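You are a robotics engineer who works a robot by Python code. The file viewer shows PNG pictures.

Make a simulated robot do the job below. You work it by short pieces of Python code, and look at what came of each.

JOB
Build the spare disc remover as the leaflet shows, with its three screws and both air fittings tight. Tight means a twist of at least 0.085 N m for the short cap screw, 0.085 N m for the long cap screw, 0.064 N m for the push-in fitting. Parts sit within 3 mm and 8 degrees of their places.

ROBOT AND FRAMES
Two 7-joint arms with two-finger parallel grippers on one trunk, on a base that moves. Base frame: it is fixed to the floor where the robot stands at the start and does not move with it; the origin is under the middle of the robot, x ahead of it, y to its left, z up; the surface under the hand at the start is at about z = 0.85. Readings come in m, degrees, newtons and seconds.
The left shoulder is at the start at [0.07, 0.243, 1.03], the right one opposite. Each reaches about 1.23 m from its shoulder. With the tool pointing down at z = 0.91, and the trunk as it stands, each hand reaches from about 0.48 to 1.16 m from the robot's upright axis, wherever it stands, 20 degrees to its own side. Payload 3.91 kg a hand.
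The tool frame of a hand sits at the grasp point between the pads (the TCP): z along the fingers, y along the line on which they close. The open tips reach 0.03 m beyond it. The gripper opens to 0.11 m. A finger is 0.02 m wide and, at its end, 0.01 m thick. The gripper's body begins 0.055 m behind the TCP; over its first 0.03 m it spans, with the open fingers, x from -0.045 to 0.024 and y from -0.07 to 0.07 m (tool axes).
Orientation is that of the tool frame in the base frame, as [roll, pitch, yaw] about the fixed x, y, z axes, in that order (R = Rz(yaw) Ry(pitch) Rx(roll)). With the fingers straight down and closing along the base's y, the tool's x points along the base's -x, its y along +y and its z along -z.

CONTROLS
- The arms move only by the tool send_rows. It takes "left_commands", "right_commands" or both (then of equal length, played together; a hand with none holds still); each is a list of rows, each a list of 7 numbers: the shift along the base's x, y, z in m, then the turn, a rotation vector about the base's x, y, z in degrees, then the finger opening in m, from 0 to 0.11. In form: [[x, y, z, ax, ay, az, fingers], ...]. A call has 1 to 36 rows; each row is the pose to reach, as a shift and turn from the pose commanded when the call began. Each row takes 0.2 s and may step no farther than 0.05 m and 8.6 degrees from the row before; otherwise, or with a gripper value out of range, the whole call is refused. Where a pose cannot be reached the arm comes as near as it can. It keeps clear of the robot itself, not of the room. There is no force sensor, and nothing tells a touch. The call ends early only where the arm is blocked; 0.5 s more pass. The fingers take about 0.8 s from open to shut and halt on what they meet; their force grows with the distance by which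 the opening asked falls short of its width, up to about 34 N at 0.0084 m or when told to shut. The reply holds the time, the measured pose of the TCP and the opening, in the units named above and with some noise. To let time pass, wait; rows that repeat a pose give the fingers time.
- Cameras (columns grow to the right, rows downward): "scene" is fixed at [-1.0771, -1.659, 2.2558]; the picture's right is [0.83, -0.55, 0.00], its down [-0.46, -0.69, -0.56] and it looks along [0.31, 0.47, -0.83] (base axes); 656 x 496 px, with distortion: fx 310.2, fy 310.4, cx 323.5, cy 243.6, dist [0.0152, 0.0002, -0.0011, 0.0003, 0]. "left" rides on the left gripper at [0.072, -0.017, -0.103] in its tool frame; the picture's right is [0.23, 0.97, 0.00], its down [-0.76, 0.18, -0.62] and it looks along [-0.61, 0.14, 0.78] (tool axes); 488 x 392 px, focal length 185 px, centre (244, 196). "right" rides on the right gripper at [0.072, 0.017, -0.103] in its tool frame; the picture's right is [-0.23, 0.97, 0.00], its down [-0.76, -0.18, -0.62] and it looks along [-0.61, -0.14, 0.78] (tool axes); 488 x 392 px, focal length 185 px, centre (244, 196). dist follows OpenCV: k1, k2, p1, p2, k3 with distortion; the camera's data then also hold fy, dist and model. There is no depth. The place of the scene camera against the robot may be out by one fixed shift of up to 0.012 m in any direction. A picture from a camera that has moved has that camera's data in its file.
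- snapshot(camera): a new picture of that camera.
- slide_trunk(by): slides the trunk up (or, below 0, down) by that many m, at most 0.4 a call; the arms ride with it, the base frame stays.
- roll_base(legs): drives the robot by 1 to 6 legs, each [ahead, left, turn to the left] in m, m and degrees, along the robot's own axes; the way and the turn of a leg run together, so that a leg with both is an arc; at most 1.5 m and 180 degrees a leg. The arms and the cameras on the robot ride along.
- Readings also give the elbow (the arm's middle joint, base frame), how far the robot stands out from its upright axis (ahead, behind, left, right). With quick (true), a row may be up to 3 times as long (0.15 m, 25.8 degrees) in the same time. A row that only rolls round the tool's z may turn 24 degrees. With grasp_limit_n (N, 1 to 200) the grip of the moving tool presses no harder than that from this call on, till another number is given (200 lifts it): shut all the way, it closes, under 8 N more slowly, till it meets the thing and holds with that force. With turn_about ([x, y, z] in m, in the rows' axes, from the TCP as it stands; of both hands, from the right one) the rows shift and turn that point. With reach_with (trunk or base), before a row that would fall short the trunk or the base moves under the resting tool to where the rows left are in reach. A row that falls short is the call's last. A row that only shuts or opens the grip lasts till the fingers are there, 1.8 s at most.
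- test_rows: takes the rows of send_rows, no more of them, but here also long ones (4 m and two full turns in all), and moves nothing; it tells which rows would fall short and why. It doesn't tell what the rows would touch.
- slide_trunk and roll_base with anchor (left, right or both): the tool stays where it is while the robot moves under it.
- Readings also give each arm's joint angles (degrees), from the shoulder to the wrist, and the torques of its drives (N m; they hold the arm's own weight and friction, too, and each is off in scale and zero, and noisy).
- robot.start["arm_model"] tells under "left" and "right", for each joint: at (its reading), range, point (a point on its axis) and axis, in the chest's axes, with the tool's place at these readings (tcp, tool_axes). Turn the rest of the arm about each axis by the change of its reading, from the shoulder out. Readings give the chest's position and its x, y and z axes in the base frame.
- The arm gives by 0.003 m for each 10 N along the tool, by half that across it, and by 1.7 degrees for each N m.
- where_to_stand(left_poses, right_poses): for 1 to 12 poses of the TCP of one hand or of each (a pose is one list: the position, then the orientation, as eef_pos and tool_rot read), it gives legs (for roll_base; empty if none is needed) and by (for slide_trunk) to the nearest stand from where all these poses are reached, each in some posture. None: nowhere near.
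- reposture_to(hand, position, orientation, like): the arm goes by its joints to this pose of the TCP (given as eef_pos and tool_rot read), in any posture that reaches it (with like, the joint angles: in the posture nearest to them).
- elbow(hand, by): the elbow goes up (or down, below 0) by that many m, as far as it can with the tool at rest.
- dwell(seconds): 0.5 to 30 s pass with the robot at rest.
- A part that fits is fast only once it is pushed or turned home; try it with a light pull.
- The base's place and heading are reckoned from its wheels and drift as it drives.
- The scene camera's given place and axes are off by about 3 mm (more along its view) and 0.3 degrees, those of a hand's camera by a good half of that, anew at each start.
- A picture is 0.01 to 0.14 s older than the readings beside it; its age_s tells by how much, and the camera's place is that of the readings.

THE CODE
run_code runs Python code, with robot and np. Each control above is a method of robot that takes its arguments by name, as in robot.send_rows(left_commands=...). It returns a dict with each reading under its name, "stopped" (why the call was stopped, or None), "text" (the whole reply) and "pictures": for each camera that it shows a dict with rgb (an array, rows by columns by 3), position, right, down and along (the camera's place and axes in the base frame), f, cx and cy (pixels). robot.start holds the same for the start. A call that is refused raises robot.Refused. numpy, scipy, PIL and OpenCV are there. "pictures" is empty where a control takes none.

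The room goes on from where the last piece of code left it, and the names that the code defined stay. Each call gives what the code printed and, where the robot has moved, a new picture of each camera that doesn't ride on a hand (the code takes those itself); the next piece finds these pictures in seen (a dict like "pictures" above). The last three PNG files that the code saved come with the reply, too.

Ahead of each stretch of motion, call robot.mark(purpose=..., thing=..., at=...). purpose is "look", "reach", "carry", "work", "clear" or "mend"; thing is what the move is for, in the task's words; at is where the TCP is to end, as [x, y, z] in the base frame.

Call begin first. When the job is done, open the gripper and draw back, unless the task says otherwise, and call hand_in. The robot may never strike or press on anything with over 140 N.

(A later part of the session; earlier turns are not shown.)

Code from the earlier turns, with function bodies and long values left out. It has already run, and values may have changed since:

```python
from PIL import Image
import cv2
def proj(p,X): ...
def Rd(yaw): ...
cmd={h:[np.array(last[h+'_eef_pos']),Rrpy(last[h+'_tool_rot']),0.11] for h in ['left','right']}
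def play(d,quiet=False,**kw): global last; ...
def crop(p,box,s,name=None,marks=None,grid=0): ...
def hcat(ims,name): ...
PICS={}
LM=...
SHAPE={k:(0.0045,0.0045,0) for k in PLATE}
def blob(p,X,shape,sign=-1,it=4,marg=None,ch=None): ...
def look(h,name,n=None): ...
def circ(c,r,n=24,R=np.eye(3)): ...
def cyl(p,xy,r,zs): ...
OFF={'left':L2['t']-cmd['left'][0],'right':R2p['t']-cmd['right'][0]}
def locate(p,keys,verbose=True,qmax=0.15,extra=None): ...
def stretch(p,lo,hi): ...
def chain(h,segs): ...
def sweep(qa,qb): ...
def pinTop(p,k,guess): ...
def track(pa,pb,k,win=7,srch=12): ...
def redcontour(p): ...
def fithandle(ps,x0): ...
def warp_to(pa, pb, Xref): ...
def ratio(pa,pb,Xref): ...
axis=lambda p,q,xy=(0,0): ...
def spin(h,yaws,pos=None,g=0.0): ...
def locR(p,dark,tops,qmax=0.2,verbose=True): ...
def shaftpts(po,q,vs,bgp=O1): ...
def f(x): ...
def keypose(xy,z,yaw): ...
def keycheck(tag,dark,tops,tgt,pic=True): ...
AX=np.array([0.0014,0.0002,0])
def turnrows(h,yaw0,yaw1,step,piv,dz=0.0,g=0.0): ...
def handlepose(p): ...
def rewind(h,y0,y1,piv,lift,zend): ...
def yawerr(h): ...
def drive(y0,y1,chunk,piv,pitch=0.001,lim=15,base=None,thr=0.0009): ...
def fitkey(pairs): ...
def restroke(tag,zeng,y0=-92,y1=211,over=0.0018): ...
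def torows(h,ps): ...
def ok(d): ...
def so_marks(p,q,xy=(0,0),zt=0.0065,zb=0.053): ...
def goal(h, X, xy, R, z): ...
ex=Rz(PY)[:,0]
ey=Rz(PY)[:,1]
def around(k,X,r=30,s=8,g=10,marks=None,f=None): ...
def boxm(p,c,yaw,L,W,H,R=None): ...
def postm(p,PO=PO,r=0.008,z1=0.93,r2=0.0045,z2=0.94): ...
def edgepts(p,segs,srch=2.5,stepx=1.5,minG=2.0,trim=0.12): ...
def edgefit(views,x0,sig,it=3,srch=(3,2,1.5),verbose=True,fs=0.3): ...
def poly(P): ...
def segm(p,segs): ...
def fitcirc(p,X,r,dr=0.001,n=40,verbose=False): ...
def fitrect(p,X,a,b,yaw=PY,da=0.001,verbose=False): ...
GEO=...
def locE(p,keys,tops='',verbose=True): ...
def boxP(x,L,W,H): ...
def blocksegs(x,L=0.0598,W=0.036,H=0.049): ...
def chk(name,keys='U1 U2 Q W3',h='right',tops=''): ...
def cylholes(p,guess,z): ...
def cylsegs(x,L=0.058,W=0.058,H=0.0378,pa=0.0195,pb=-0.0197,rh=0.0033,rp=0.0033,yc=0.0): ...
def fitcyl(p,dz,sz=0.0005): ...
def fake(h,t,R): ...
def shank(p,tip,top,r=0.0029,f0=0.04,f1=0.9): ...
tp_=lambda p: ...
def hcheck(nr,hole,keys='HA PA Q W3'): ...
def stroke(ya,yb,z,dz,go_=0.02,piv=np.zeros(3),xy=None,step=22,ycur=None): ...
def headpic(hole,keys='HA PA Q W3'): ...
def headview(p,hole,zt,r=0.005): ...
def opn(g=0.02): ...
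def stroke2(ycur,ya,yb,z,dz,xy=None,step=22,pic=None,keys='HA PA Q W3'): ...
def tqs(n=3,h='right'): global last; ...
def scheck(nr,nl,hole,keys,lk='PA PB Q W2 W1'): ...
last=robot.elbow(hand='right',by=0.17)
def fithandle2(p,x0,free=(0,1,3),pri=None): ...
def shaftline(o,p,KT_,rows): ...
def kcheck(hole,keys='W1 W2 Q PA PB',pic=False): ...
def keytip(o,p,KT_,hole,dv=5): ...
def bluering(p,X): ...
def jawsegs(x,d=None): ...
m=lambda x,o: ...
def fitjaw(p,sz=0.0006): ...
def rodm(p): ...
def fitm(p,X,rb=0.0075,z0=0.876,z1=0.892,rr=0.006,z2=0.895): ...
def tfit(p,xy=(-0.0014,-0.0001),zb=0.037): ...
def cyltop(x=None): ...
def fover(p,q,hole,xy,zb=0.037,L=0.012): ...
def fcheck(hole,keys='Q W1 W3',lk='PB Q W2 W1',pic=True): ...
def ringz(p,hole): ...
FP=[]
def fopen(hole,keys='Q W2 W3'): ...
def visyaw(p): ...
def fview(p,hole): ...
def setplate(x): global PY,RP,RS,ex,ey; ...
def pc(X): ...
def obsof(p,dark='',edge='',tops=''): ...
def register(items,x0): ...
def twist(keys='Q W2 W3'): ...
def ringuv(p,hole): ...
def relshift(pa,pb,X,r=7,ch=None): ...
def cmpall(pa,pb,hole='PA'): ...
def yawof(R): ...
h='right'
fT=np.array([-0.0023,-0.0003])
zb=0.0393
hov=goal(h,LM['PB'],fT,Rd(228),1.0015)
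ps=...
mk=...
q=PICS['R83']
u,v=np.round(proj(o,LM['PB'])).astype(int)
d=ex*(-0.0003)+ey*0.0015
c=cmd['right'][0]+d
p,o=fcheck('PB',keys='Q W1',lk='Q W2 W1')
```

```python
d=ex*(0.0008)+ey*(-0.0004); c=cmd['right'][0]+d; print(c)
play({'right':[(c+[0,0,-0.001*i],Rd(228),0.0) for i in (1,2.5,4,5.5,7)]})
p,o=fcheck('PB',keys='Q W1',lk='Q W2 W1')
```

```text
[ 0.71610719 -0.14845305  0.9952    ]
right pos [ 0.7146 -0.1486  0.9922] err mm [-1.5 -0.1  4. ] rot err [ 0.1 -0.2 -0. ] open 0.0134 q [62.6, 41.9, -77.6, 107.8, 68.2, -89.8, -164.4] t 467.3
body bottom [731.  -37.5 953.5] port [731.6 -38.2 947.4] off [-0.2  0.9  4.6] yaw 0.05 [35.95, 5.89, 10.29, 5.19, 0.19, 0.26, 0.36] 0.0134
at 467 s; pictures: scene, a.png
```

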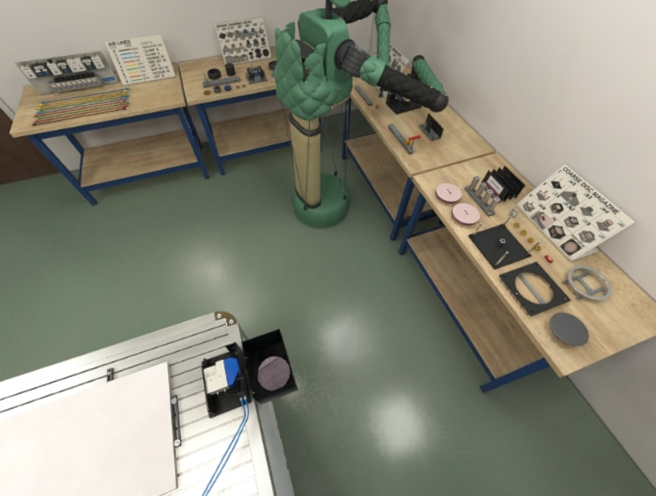

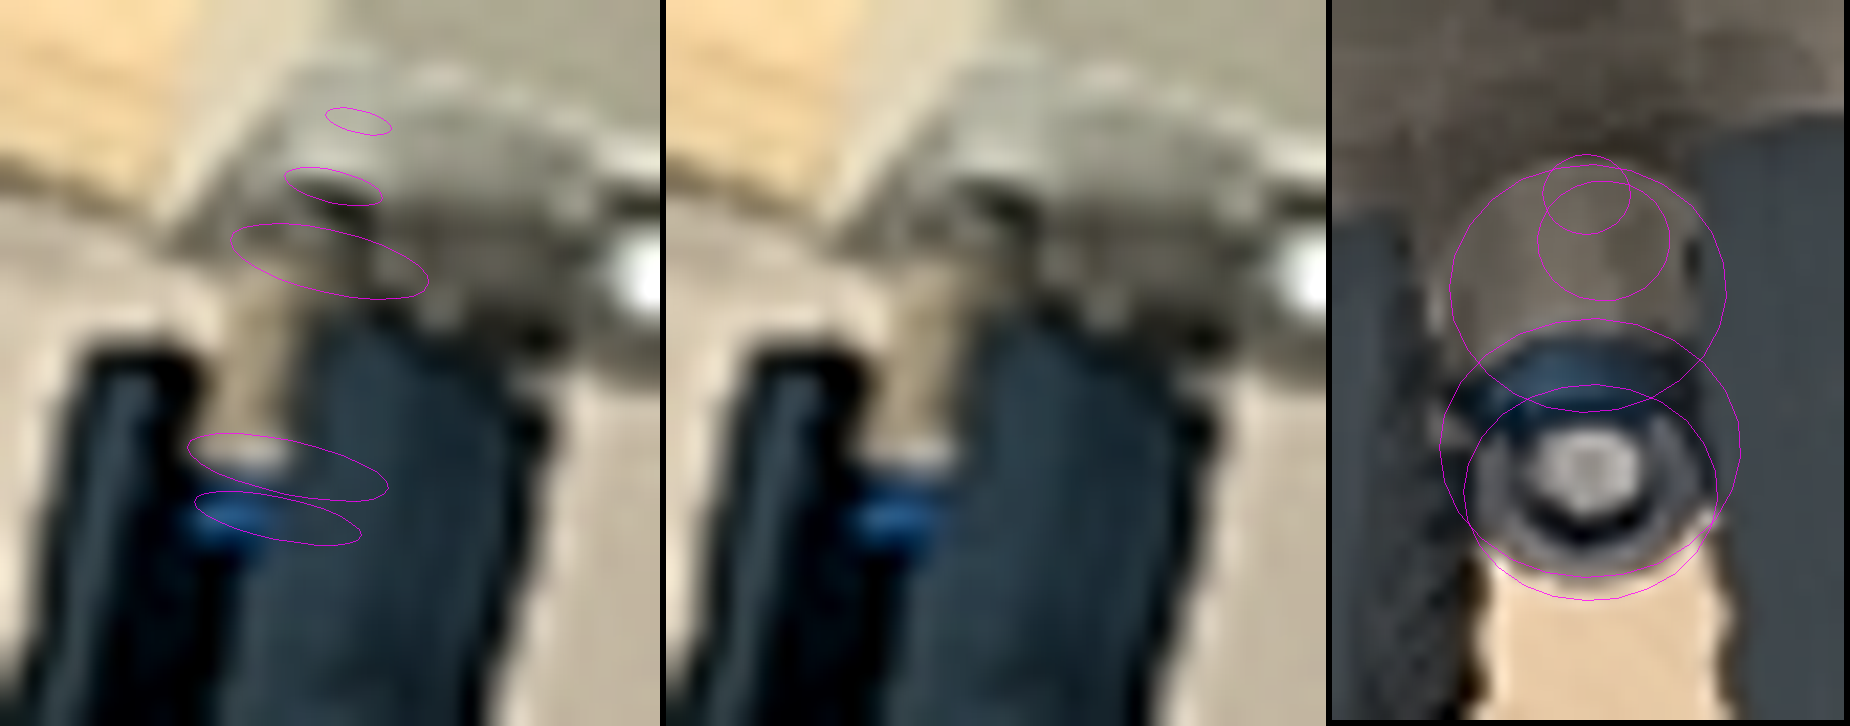

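```python
c=cmd['right'][0].copy()
rows=[(c+[0,0,0.002],Rd(228),0.0)]+[(c+[0,0,0.003]+ey*(-0.001*s)+ex*(-0.0001*s),Rd(228),0.0) for s in (0.35,0.7,1.0)]
play({'right':rows})
p,o=fcheck('PB',keys='Q W1',lk='Q W2 W1')
```

```text
right pos [ 0.716  -0.1501  0.9905] err mm [ 0.1 -0.7 -0.7] rot err [-0.1 -0.1 -0. ] open 0.0131 q [62.5, 42.1, -77.6, 108.0, 68.2, -89.8, -164.3] t 468.4
body bottom [730.4 -39.1 951.5] port [731.6 -38.2 947.4] off [-0.8  0.5 -0.4] yaw 0.02 [43.89, 6.91, 15.83, 5.83, 0.25, 0.07, 0.38] 0.0131
at 468 s; pictures: scene, a.png
```

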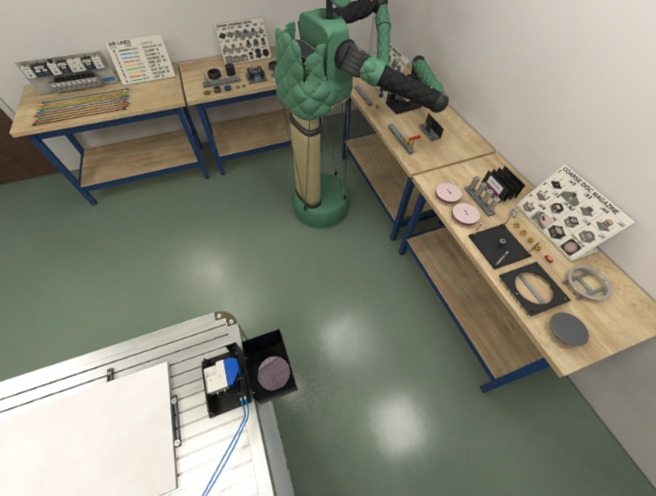

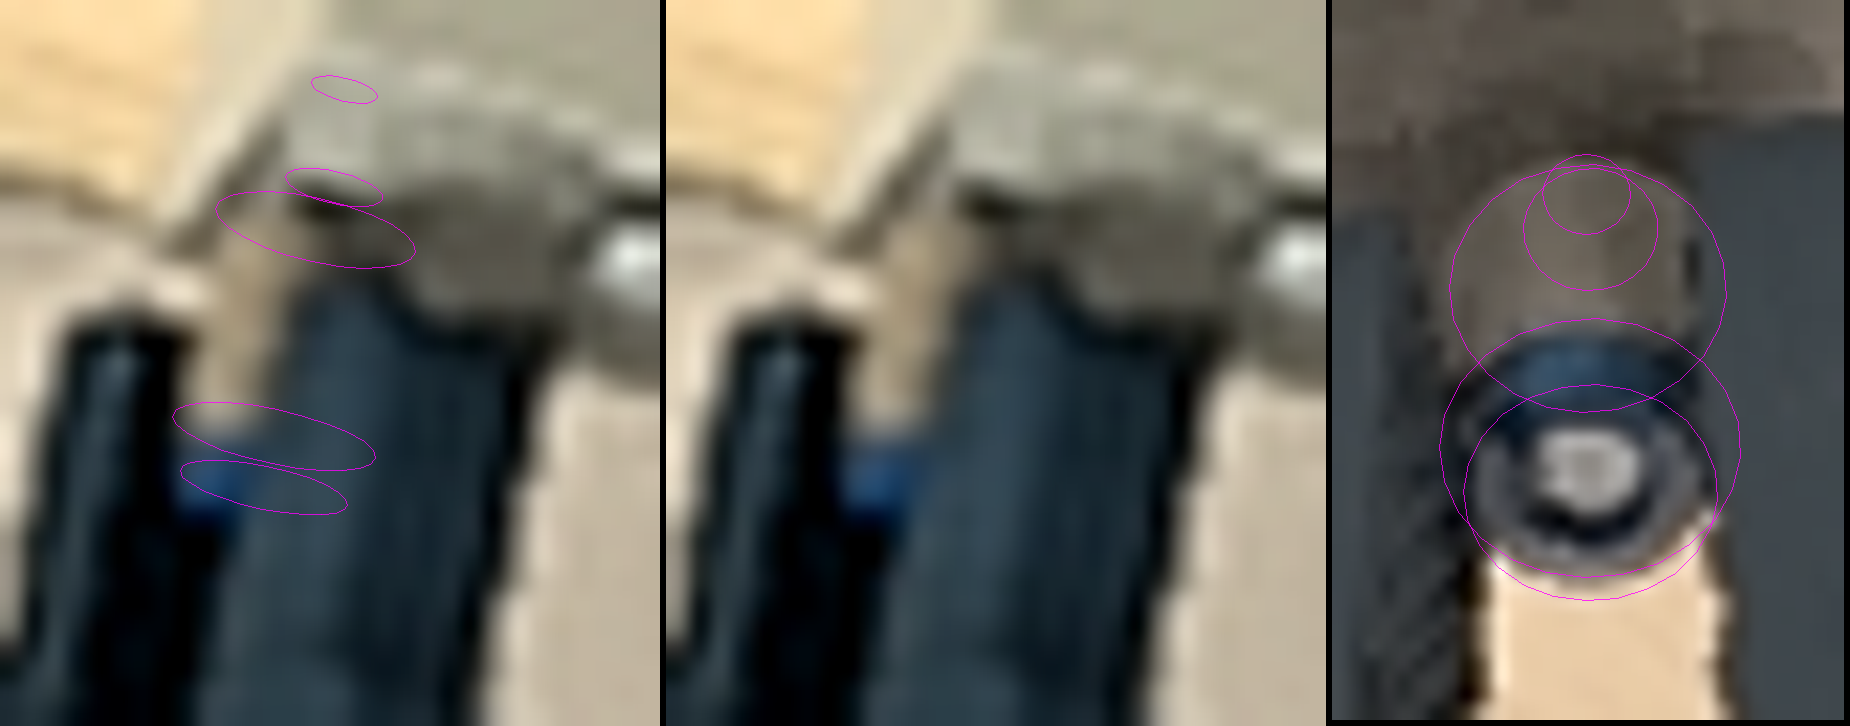

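```python
c=cmd['right'][0].copy(); print(c)
robot.mark(purpose='work',thing='second push-in fitting',at=[float(c[0]),float(c[1]),0.9866])
piv=np.array([-0.0009,-0.0001,0])
c1=c+[0,0,-0.0028]+ex*0.0003+ey*0.0004
sv=list(cmd['right']); cmd['right']=[c1,Rd(228),0.0]; rows=turnrows('right',228,48,12,piv,-0.0005); cmd['right']=sv
play({'right':[(c+(c1-c)*0.5,Rd(228),0.0),(c1,Rd(228),0.0)]+rows}); y=48
print(last['right_elbow'],last['right_joint torques'])
p=look('right','Rf%d'%len(PICS)); locE(p,'Q W2'); print('body bottom',pc(p['t']+p['R']@[*fT,zb]),'off',np.round((p['t']-cmd['right'][0])*1000,1))
Image.fromarray(p['rgb']).resize((976,784),Image.BICUBIC).save('b.png')
```

```text
[ 0.71585133 -0.14942492  0.9912    ]
right pos [ 0.7146 -0.1492  0.9884] err mm [-0.3  1.1  0.5] rot err [ 0.4 -0.1  0.2] open 0.0132 q [44.7, 36.2, -54.3, 108.0, 56.8, -103.6, 7.8] t 472.1
[0.4071, -0.5376, 1.0856] [36.99, 11.19, 10.23, 9.38, 0.75, -0.97, 0.23]
Rf270 d [-0.94 -1.09  0.76 -0.    0.03  0.16] t [ 713.5 -150.6  988.5] {'Q': 0.29, 'W2': 0.25}
body bottom [732.1 -37.2 949.2] off [-1.3 -0.3  0.6]
at 472 s; pictures: scene, b.png
```

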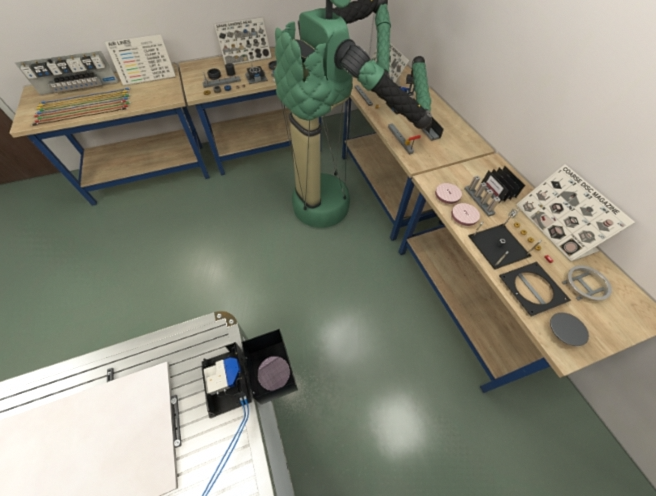

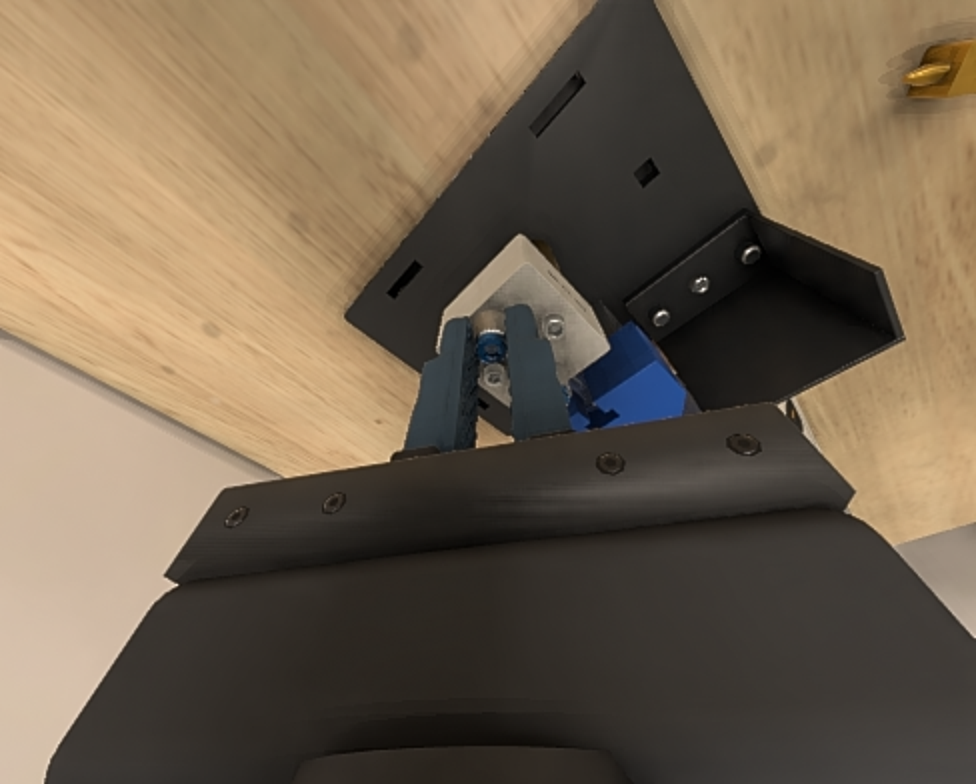

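```python
xy=LM['PB'][:2]+ex[:2]*(-0.0003)-[0.0003,0.0001]; print(xy,cmd['right'][0])
play({'right':[(np.r_[xy,0.9882],Rd(y),0.021)]},quiet=True)
last=robot.elbow(hand='right',by=0.07); print(last['right_elbow'],last['right_eef_pos'],last['right_tool_rot'],last['stopped'])
o=look('left','Of%d'%len(PICS),24); print([relshift(PICS['Of263'],o,LM[k]) for k in ['Q','W2','W1']])
p=look('right','Rg%d'%len(PICS)); locE(p,'Q W2 W1'); z,e=ringz(p,'PB'); print('ring z',z,e,pc(p['t']+p['R']@-AX))
hcat([fview(p,'PB'),Image.fromarray(p['rgb']).resize((976,784),Image.BICUBIC)],'a.png')
```

```text
[ 0.71408237 -0.1498222 ] [ 0.71485738 -0.15028086  0.9879    ]
[0.4316, -0.5649, 1.152] [0.714, -0.1498, 0.9878] [179.9, -0.2, -131.8] None
[(array([-0.39,  1.58]), np.float64(0.0)), (array([-0.01,  1.79]), np.float64(0.0)), (array([0.13, 1.02]), np.float64(0.02))]
Rg272 d [-1.09 -0.18  0.17  0.02  0.04  0.05] t [ 712.5 -150.4  987.7] {'Q': 0.19, 'W2': 0.17, 'W1': 0.05}
ring z 0.9693617077373335 0.00019703802658848323 [730.4 -38.1 987.7]
at 474 s; pictures: scene, a.png
```

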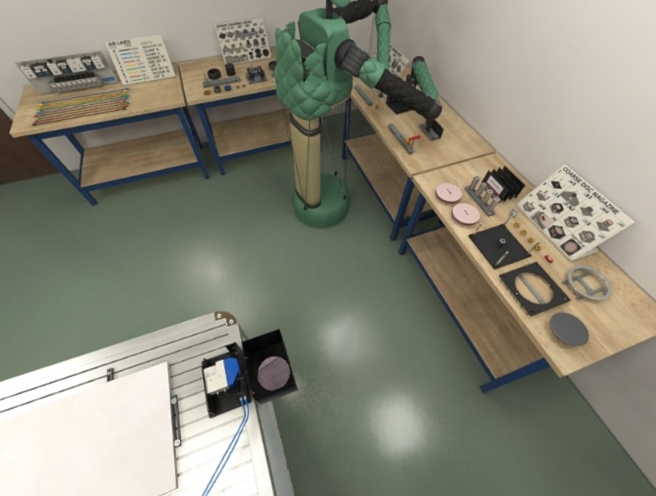

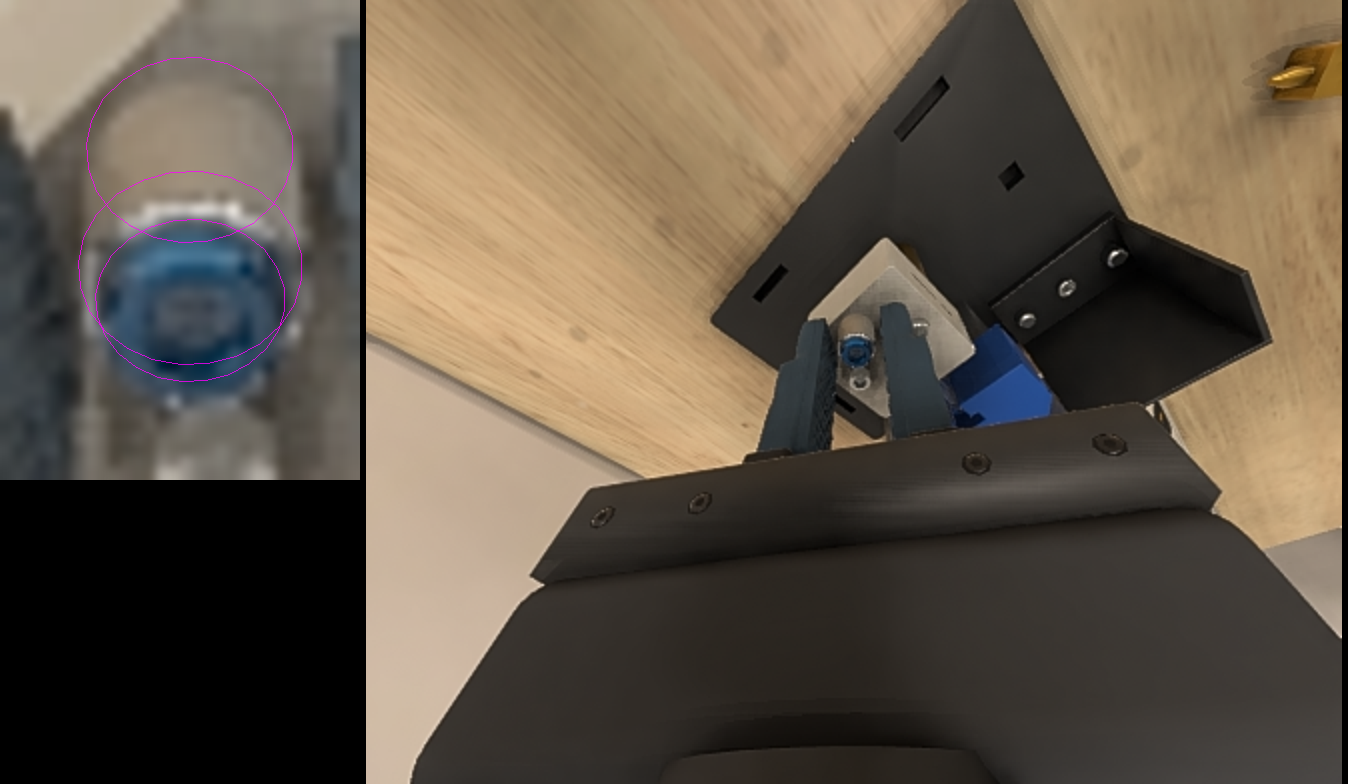

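```python
def platechk(ref='Of263'):
    o=look('left','Of%d'%len(PICS),16); a=PICS[ref]; o2=dict(o)
    for k in ['position','right','down','along']: o2[k]=a[k]
    print('  left px shift plate',[relshift(a,o2,LM[k])[0].tolist() for k in ['Q','W2','W1']],'bench ref',relshift(a,o2,np.array([0.52,-0.015,0.86]))[0]); return o
platechk()
for q in FP: 
    print(q['name'],round(yawof(q['R'])),np.round(q['t']*1000,1))
print(PICS['Rg257']['t'],ringz(PICS['Rg257'],'PA'))
```

```text
left px shift plate [[-0.24, -0.12], [-0.41, -0.11], [-0.24, 0.02]] bench ref [-1.42 -0.44]
Rg237 -60 [ 721.8 -105.1  987.4]
Rg239 -62 [ 722.7 -108.3  986. ]
Rg241 -62 [ 723.5 -107.6  985.1]
Rg243 -62 [ 722.1 -107.8  984.6]
[ 0.71874169 -0.11054759  0.98641813] (np.float64(0.9672686846741906), np.float64(0.00022624594183960915))
at 474 s; pictures: none, as the robot has not moved
```

```python
xy=xy+np.array([0.0004,0.0])
def ringchk(keys='Q W2 W3',g=0.021):
    opn(g); p=look('right','Rg%d'%len(PICS)); locE(p,keys,verbose=False); FP.append(p); z,e=ringz(p,'PB')
    X=bluering(p,np.r_[LM['PA'][:2],0.9673])
    print('   open: ring z %.1f side %.1f axis'%(z*1000,e*1000),pc(p['t']+p['R']@-AX),'PA ring',pc(X),'d',np.round(p['d'],2)); return p
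y=stroke2(y,228,-62,0.9882,-0.0008,xy); print(last['right_joint torques'])
p=ringchk(); platechk()
hcat([fview(p,'PB'),Image.fromarray(p['rgb']).resize((976,784),Image.BICUBIC)],'a.png')
```

```text
regrip: elbow z 1.249 q7 -163 open 0.0136 | end: elbow z 1.075 q7 117 open 0.0136 yawerr -0.20 tq7 0.30 tq1 37.3 dz -0.6 t 480
[37.28, 7.73, 9.51, 12.11, 1.21, -0.59, 0.3]
   open: ring z 966.6 side 0.1 axis [730.3 -38.6 987. ] PA ring [731.    1.  967.3] d [-0.32  1.66  0.83  0.03  0.03  0.11]
  left px shift plate [[-0.23, -0.11], [-0.23, -0.1], [-0.11, -0.07]] bench ref [-1.69 -0.6 ]
at 481 s; pictures: scene, a.png
```

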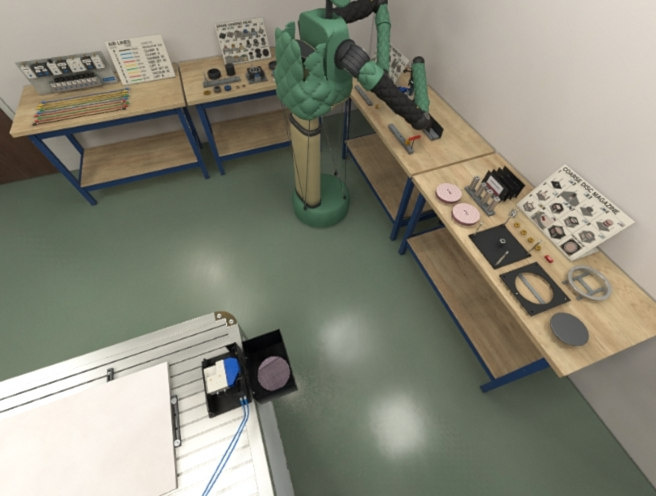

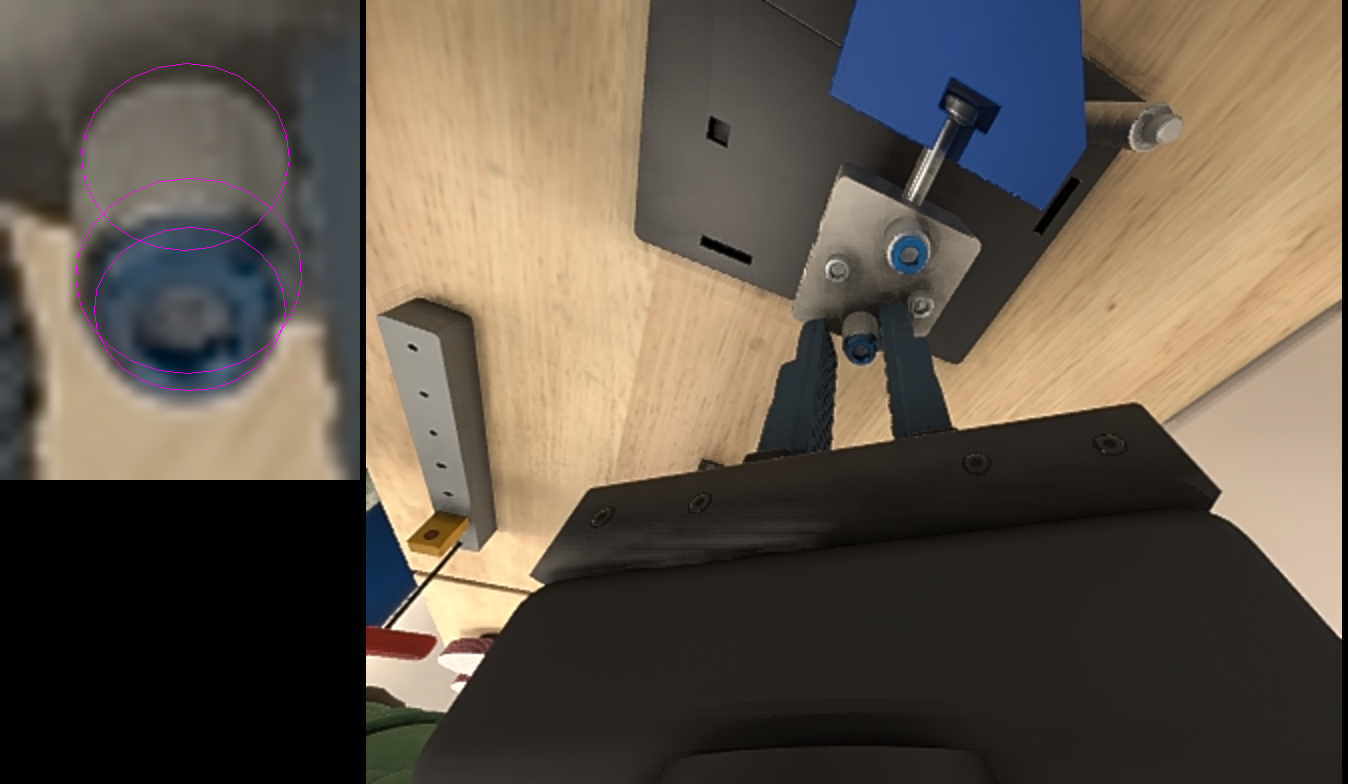

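```python
pb0=p
def sink(p,ref=None):
    ref=ref or pb0; X=np.r_[LM['PB'][:2],0.966]; Y=np.r_[LM['PA'][:2],0.966]
    a=relshift(ref,p,X,r=8); b=relshift(ref,p,Y,r=8); k=(proj(p,X)-proj(p,X+[0,0,-0.001]))[1]
    print('   fitting px',a,'first fitting px',b,'sunk mm %.2f'%(-(a[0][1]-b[0][1])/k))
y=stroke2(y,228,-62,0.9876,-0.0008,xy); print(last['right_joint torques'])
p=ringchk(); sink(p); platechk()
hcat([fview(pb0,'PB'),fview(p,'PB')],'a.png')
```

```text
regrip: elbow z 1.247 q7 -163 open 0.0136 | end: elbow z 1.074 q7 117 open 0.0136 yawerr -0.20 tq7 0.61 tq1 40.4 dz -0.2 t 487
[40.37, 8.55, 12.36, 12.57, 1.07, -0.58, 0.61]
   open: ring z 965.9 side 0.0 axis [730.1 -39.5 987.4] PA ring [7.309e+02 7.000e-01 9.673e+02] d [-1.27  1.19  0.26  0.02  0.06  0.15]
   fitting px (array([-0.29, -0.35]), np.float64(0.11)) first fitting px (array([-0.33, -0.07]), np.float64(0.15)) sunk mm 0.42
  left px shift plate [[-0.2, -0.1], [-0.17, -0.11], [-0.13, -0.07]] bench ref [-2.43 -0.27]
at 488 s; pictures: scene, a.png
```

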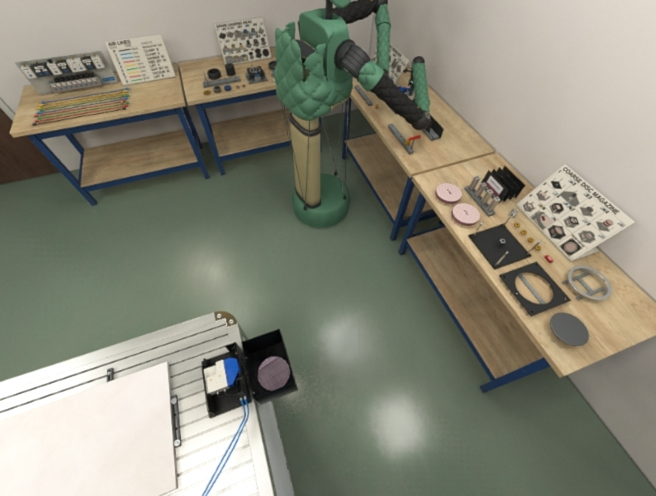

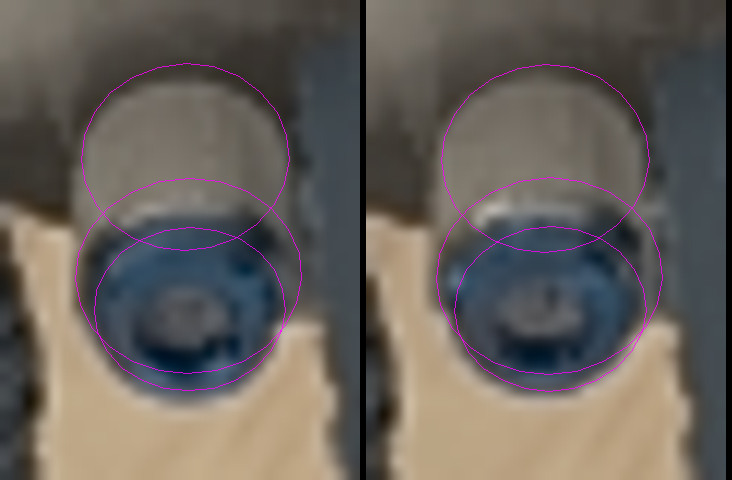

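```python
pb1=p; xy=xy+ex[:2]*0.0005+ey[:2]*0.0002
y=stroke2(y,228,-62,0.9874,-0.0008,xy); print(last['right_joint torques'])
p=ringchk(); sink(p); sink(p,pb1); o=platechk()
hcat([fview(pb0,'PB'),fview(pb1,'PB'),fview(p,'PB'),crop(PICS['Of263'],(330,10,410,80),5),crop(o,(330,10,410,80),5)],'a.png')
```

```text
regrip: elbow z 1.248 q7 -162 open 0.0136 | end: elbow z 1.074 q7 117 open 0.0136 yawerr -0.30 tq7 0.55 tq1 41.0 dz 0.0 t 495
[40.97, 11.24, 13.21, 8.65, -0.09, -0.36, 0.55]
   open: ring z 965.2 side 0.4 axis [731.4 -38.4 986.6] PA ring [7.310e+02 7.000e-01 9.673e+02] d [-0.83  0.91 -0.09  0.01  0.06  0.16]
   fitting px (array([-0.35, -0.92]), np.float64(0.12)) first fitting px (array([-0.39,  0.2 ]), np.float64(0.14)) sunk mm 1.68
   fitting px (array([-0.07, -0.74]), np.float64(0.14)) first fitting px (array([-0.01,  0.19]), np.float64(0.19)) sunk mm 1.40
  left px shift plate [[-0.31, -0.18], [-0.41, -0.25], [-0.19, -0.12]] bench ref [-1.5  -0.76]
at 496 s; pictures: scene, a.png
```

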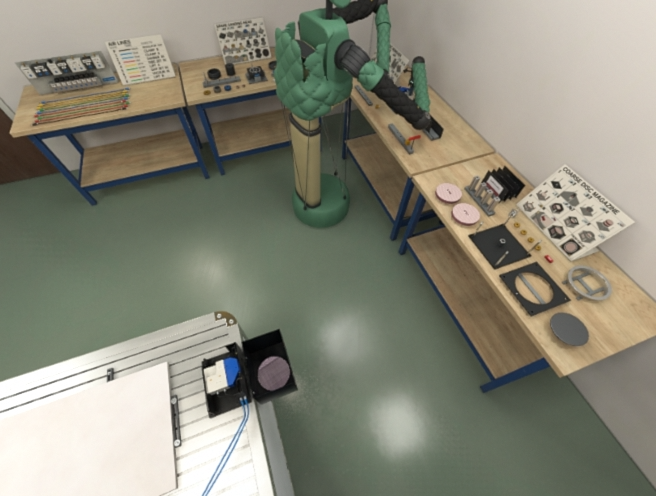

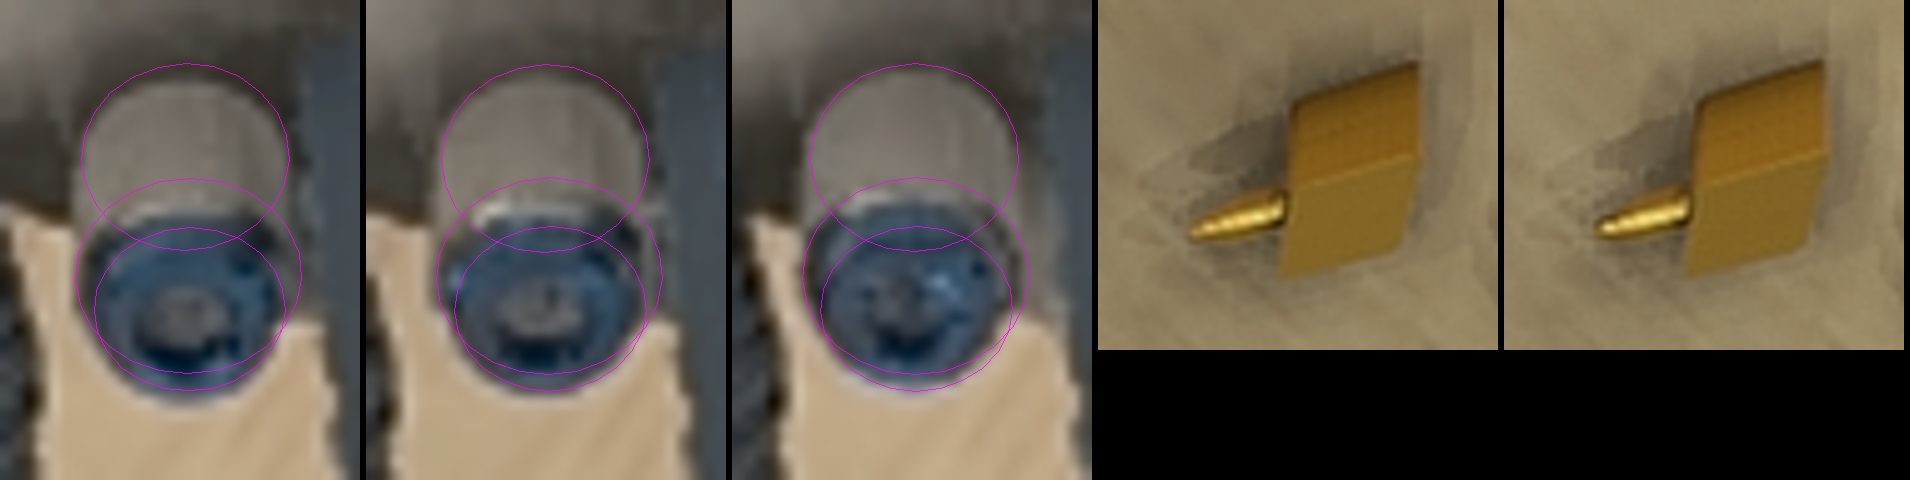

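```python
pb2=p
c,Rc,g=cmd['right']; p1=np.r_[xy,0.9870]; n=13
rows=[(c+(p1-c)*min(1,i/4),Rd(y+(228-y)*i/n),g) for i in range(1,n+1)]
play({'right':rows+[(p1,Rd(228),0.0)]},quiet=True); print(last['right_elbow'],last['right_opening'])
ys=[210,190,170,150,132,116,102,90]+list(range(80,-63,-10))+[-62]
play({'right':[(p1+[0,0,-0.0004*(228-v)/290],Rd(v),0.0) for v in ys]}); y=-62
print(last['right_elbow'],last['right_joint torques'],yawerr('right'))
pg=look('right','Rg%d'%len(PICS)); locE(pg,'Q W2 W3'); print('vis yaw',visyaw(pg))
platechk()
hcat([fview(pb1,'PB'),fview(pb2,'PB'),fview(pg,'PB')],'a.png')
```

```text
[0.4637, -0.5823, 1.2447] 0.0135
right pos [ 0.714  -0.1497  0.987 ] err mm [-1.   0.   0.4] rot err [ 0.1 -0.3 -0.2] open 0.0135 q [43.7, 35.5, -53.2, 108.0, 55.6, -104.4, 117.6] t 504.8
[0.4052, -0.5335, 1.0782] [39.65, 10.63, 11.07, 9.83, 0.85, -0.47, 0.4] -0.19973769291650773
Rg280 d [-1.01  1.47  0.88  0.02  0.06  0.21] t [ 713.3 -148.5  987.8] {'Q': 0.14, 'W2': 0.22, 'W3': 0.07}
vis yaw 0.10262264400054778
  left px shift plate [[-0.28, -0.14], [-0.34, -0.14], [-0.2, -0.07]] bench ref [-1.48 -0.68]
at 505 s; pictures: scene, a.png
```

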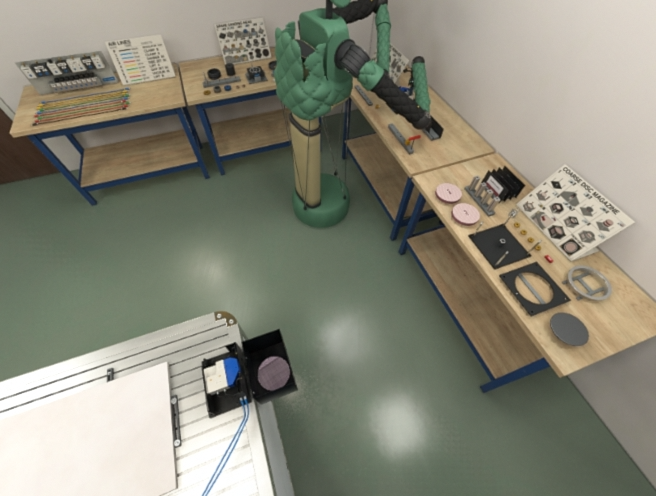

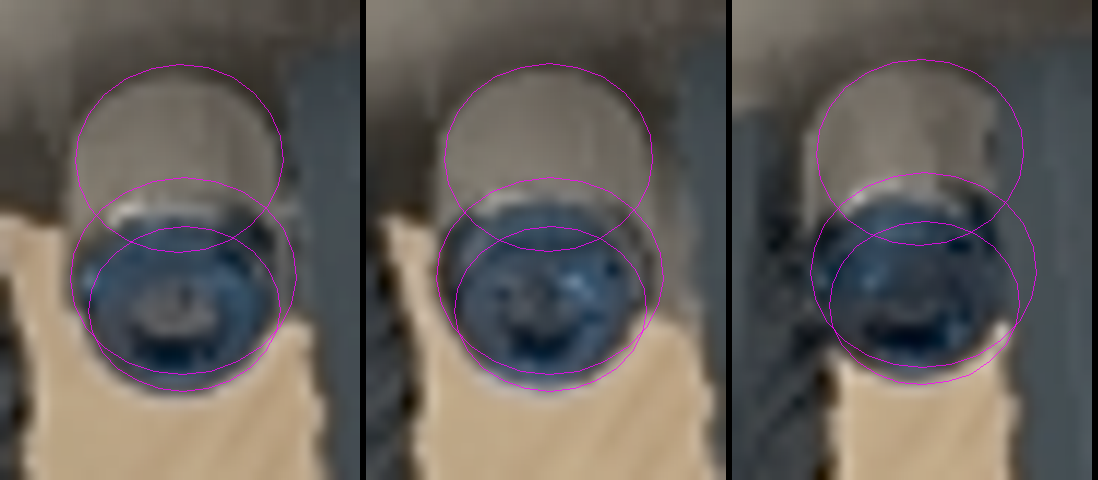

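```python
p=ringchk(); pb3=p; sink(p); sink(p,pb2)
q=PICS['R84']; locE(q,'Q W2 W3')
hcat([fview(pb1,'PB'),fview(pb2,'PB'),fview(pb3,'PB'),fview(q,'PA')],'a.png')
def lowedge(p,hole):
    # lower silhouette of the ring along the picture's v, against the model
    X=np.r_[LM[hole][:2],0.9679]; m=proj(p,circ(X,0.0062)); u0=m[:,0].mean(); v0=m[:,1].max()
    f=p['flt']; ch=(f[...,2]-f[...,0]).astype(np.float32); vs=np.arange(-3,3.01,0.05)
    I=np.mean([cv2.remap(ch,np.full((1,len(vs)),u0+du,np.float32),(v0+vs)[None].astype(np.float32),cv2.INTER_LINEAR)[0] for du in (-1.5,-0.5,0.5)],0)
    t=(I[:25].mean()+I[-20:].mean())/2; return vs[np.nonzero(I>t)[0].max()]
print([round(lowedge(q_,'PB'),2) for q_ in (pb0,pb1,pb2,pg,pb3)],'first',round(lowedge(q,'PA'),2),round(lowedge(PICS['Rg257'],'PA'),2))
```

```text
open: ring z 964.9 side 0.0 axis [730.4 -38.5 987.2] PA ring [7.310e+02 8.000e-01 9.673e+02] d [-0.77  1.43  0.07  0.02  0.05  0.15]
   fitting px (array([-0.37, -0.88]), np.float64(0.16)) first fitting px (array([-0.15,  0.14]), np.float64(0.15)) sunk mm 1.53
   fitting px (array([-0.11,  0.09]), np.float64(0.1)) first fitting px (array([0.07, 0.01]), np.float64(0.17)) sunk mm -0.12
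R84 d [-0.6   0.94 -0.08  0.01  0.04  0.06] t [ 718.5 -110.6  986.4] {'Q': 0.08, 'W2': 0.13, 'W3': 0.05}
[np.float64(1.0), np.float64(0.45), np.float64(0.2), np.float64(-0.15), np.float64(-0.0)] first 0.65 0.7
at 506 s; pictures: scene, a.png
```

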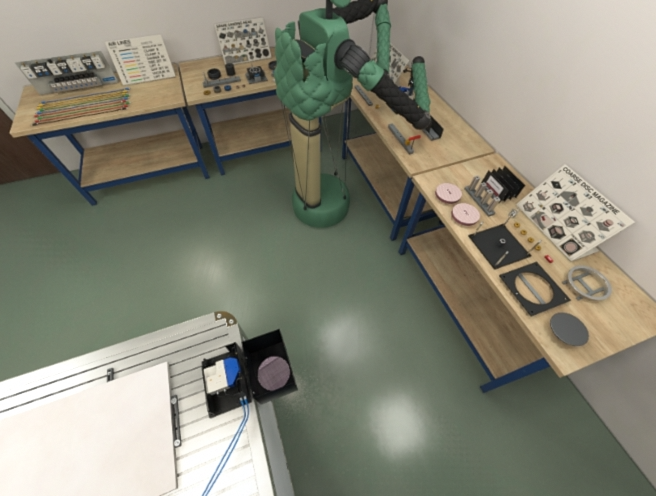

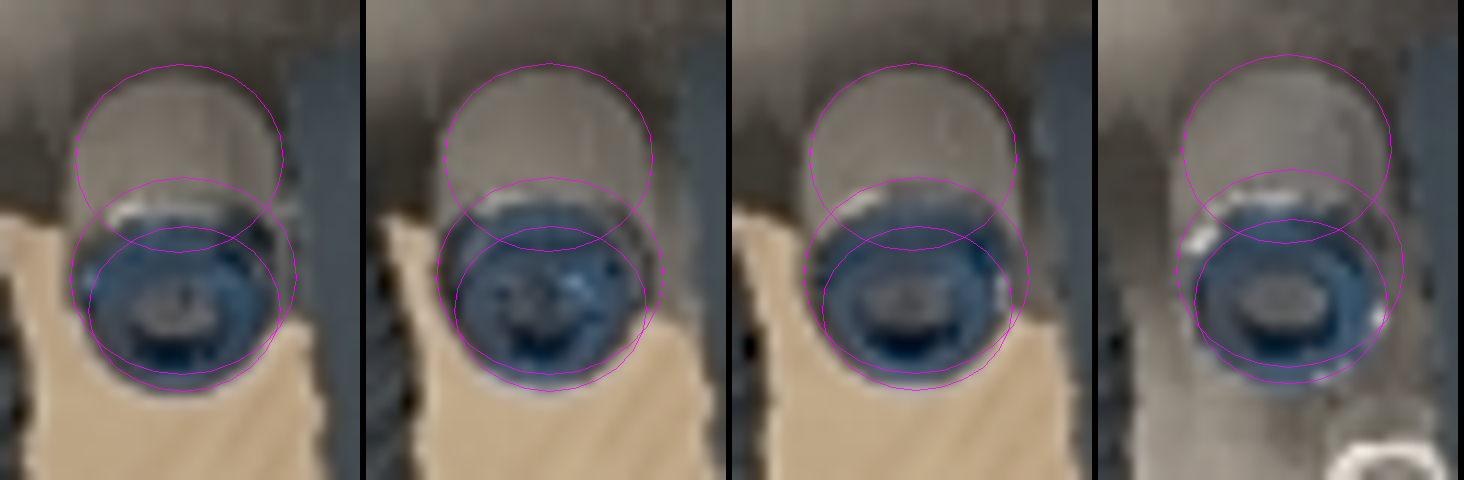

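```python
def rot(im): return im.rotate(180)
A,B,C=PICS['LA'],PICS['LB'],PICS['LC']
hcat([rot(crop(B,(44,52,126,142),10)),rot(crop(A,(42,0,124,75),10))],'a.png')
hcat([rot(crop(C,(80,35,160,120),11)),rot(crop(C,(225,35,335,120),10))],'b.png')
hcat([rot(crop(C,(355,35,442,130),10)),rot(crop(B,(355,0,445,58),11))],'c.png')
```

```text
at 506 s; pictures: a.png, b.png, c.png
```

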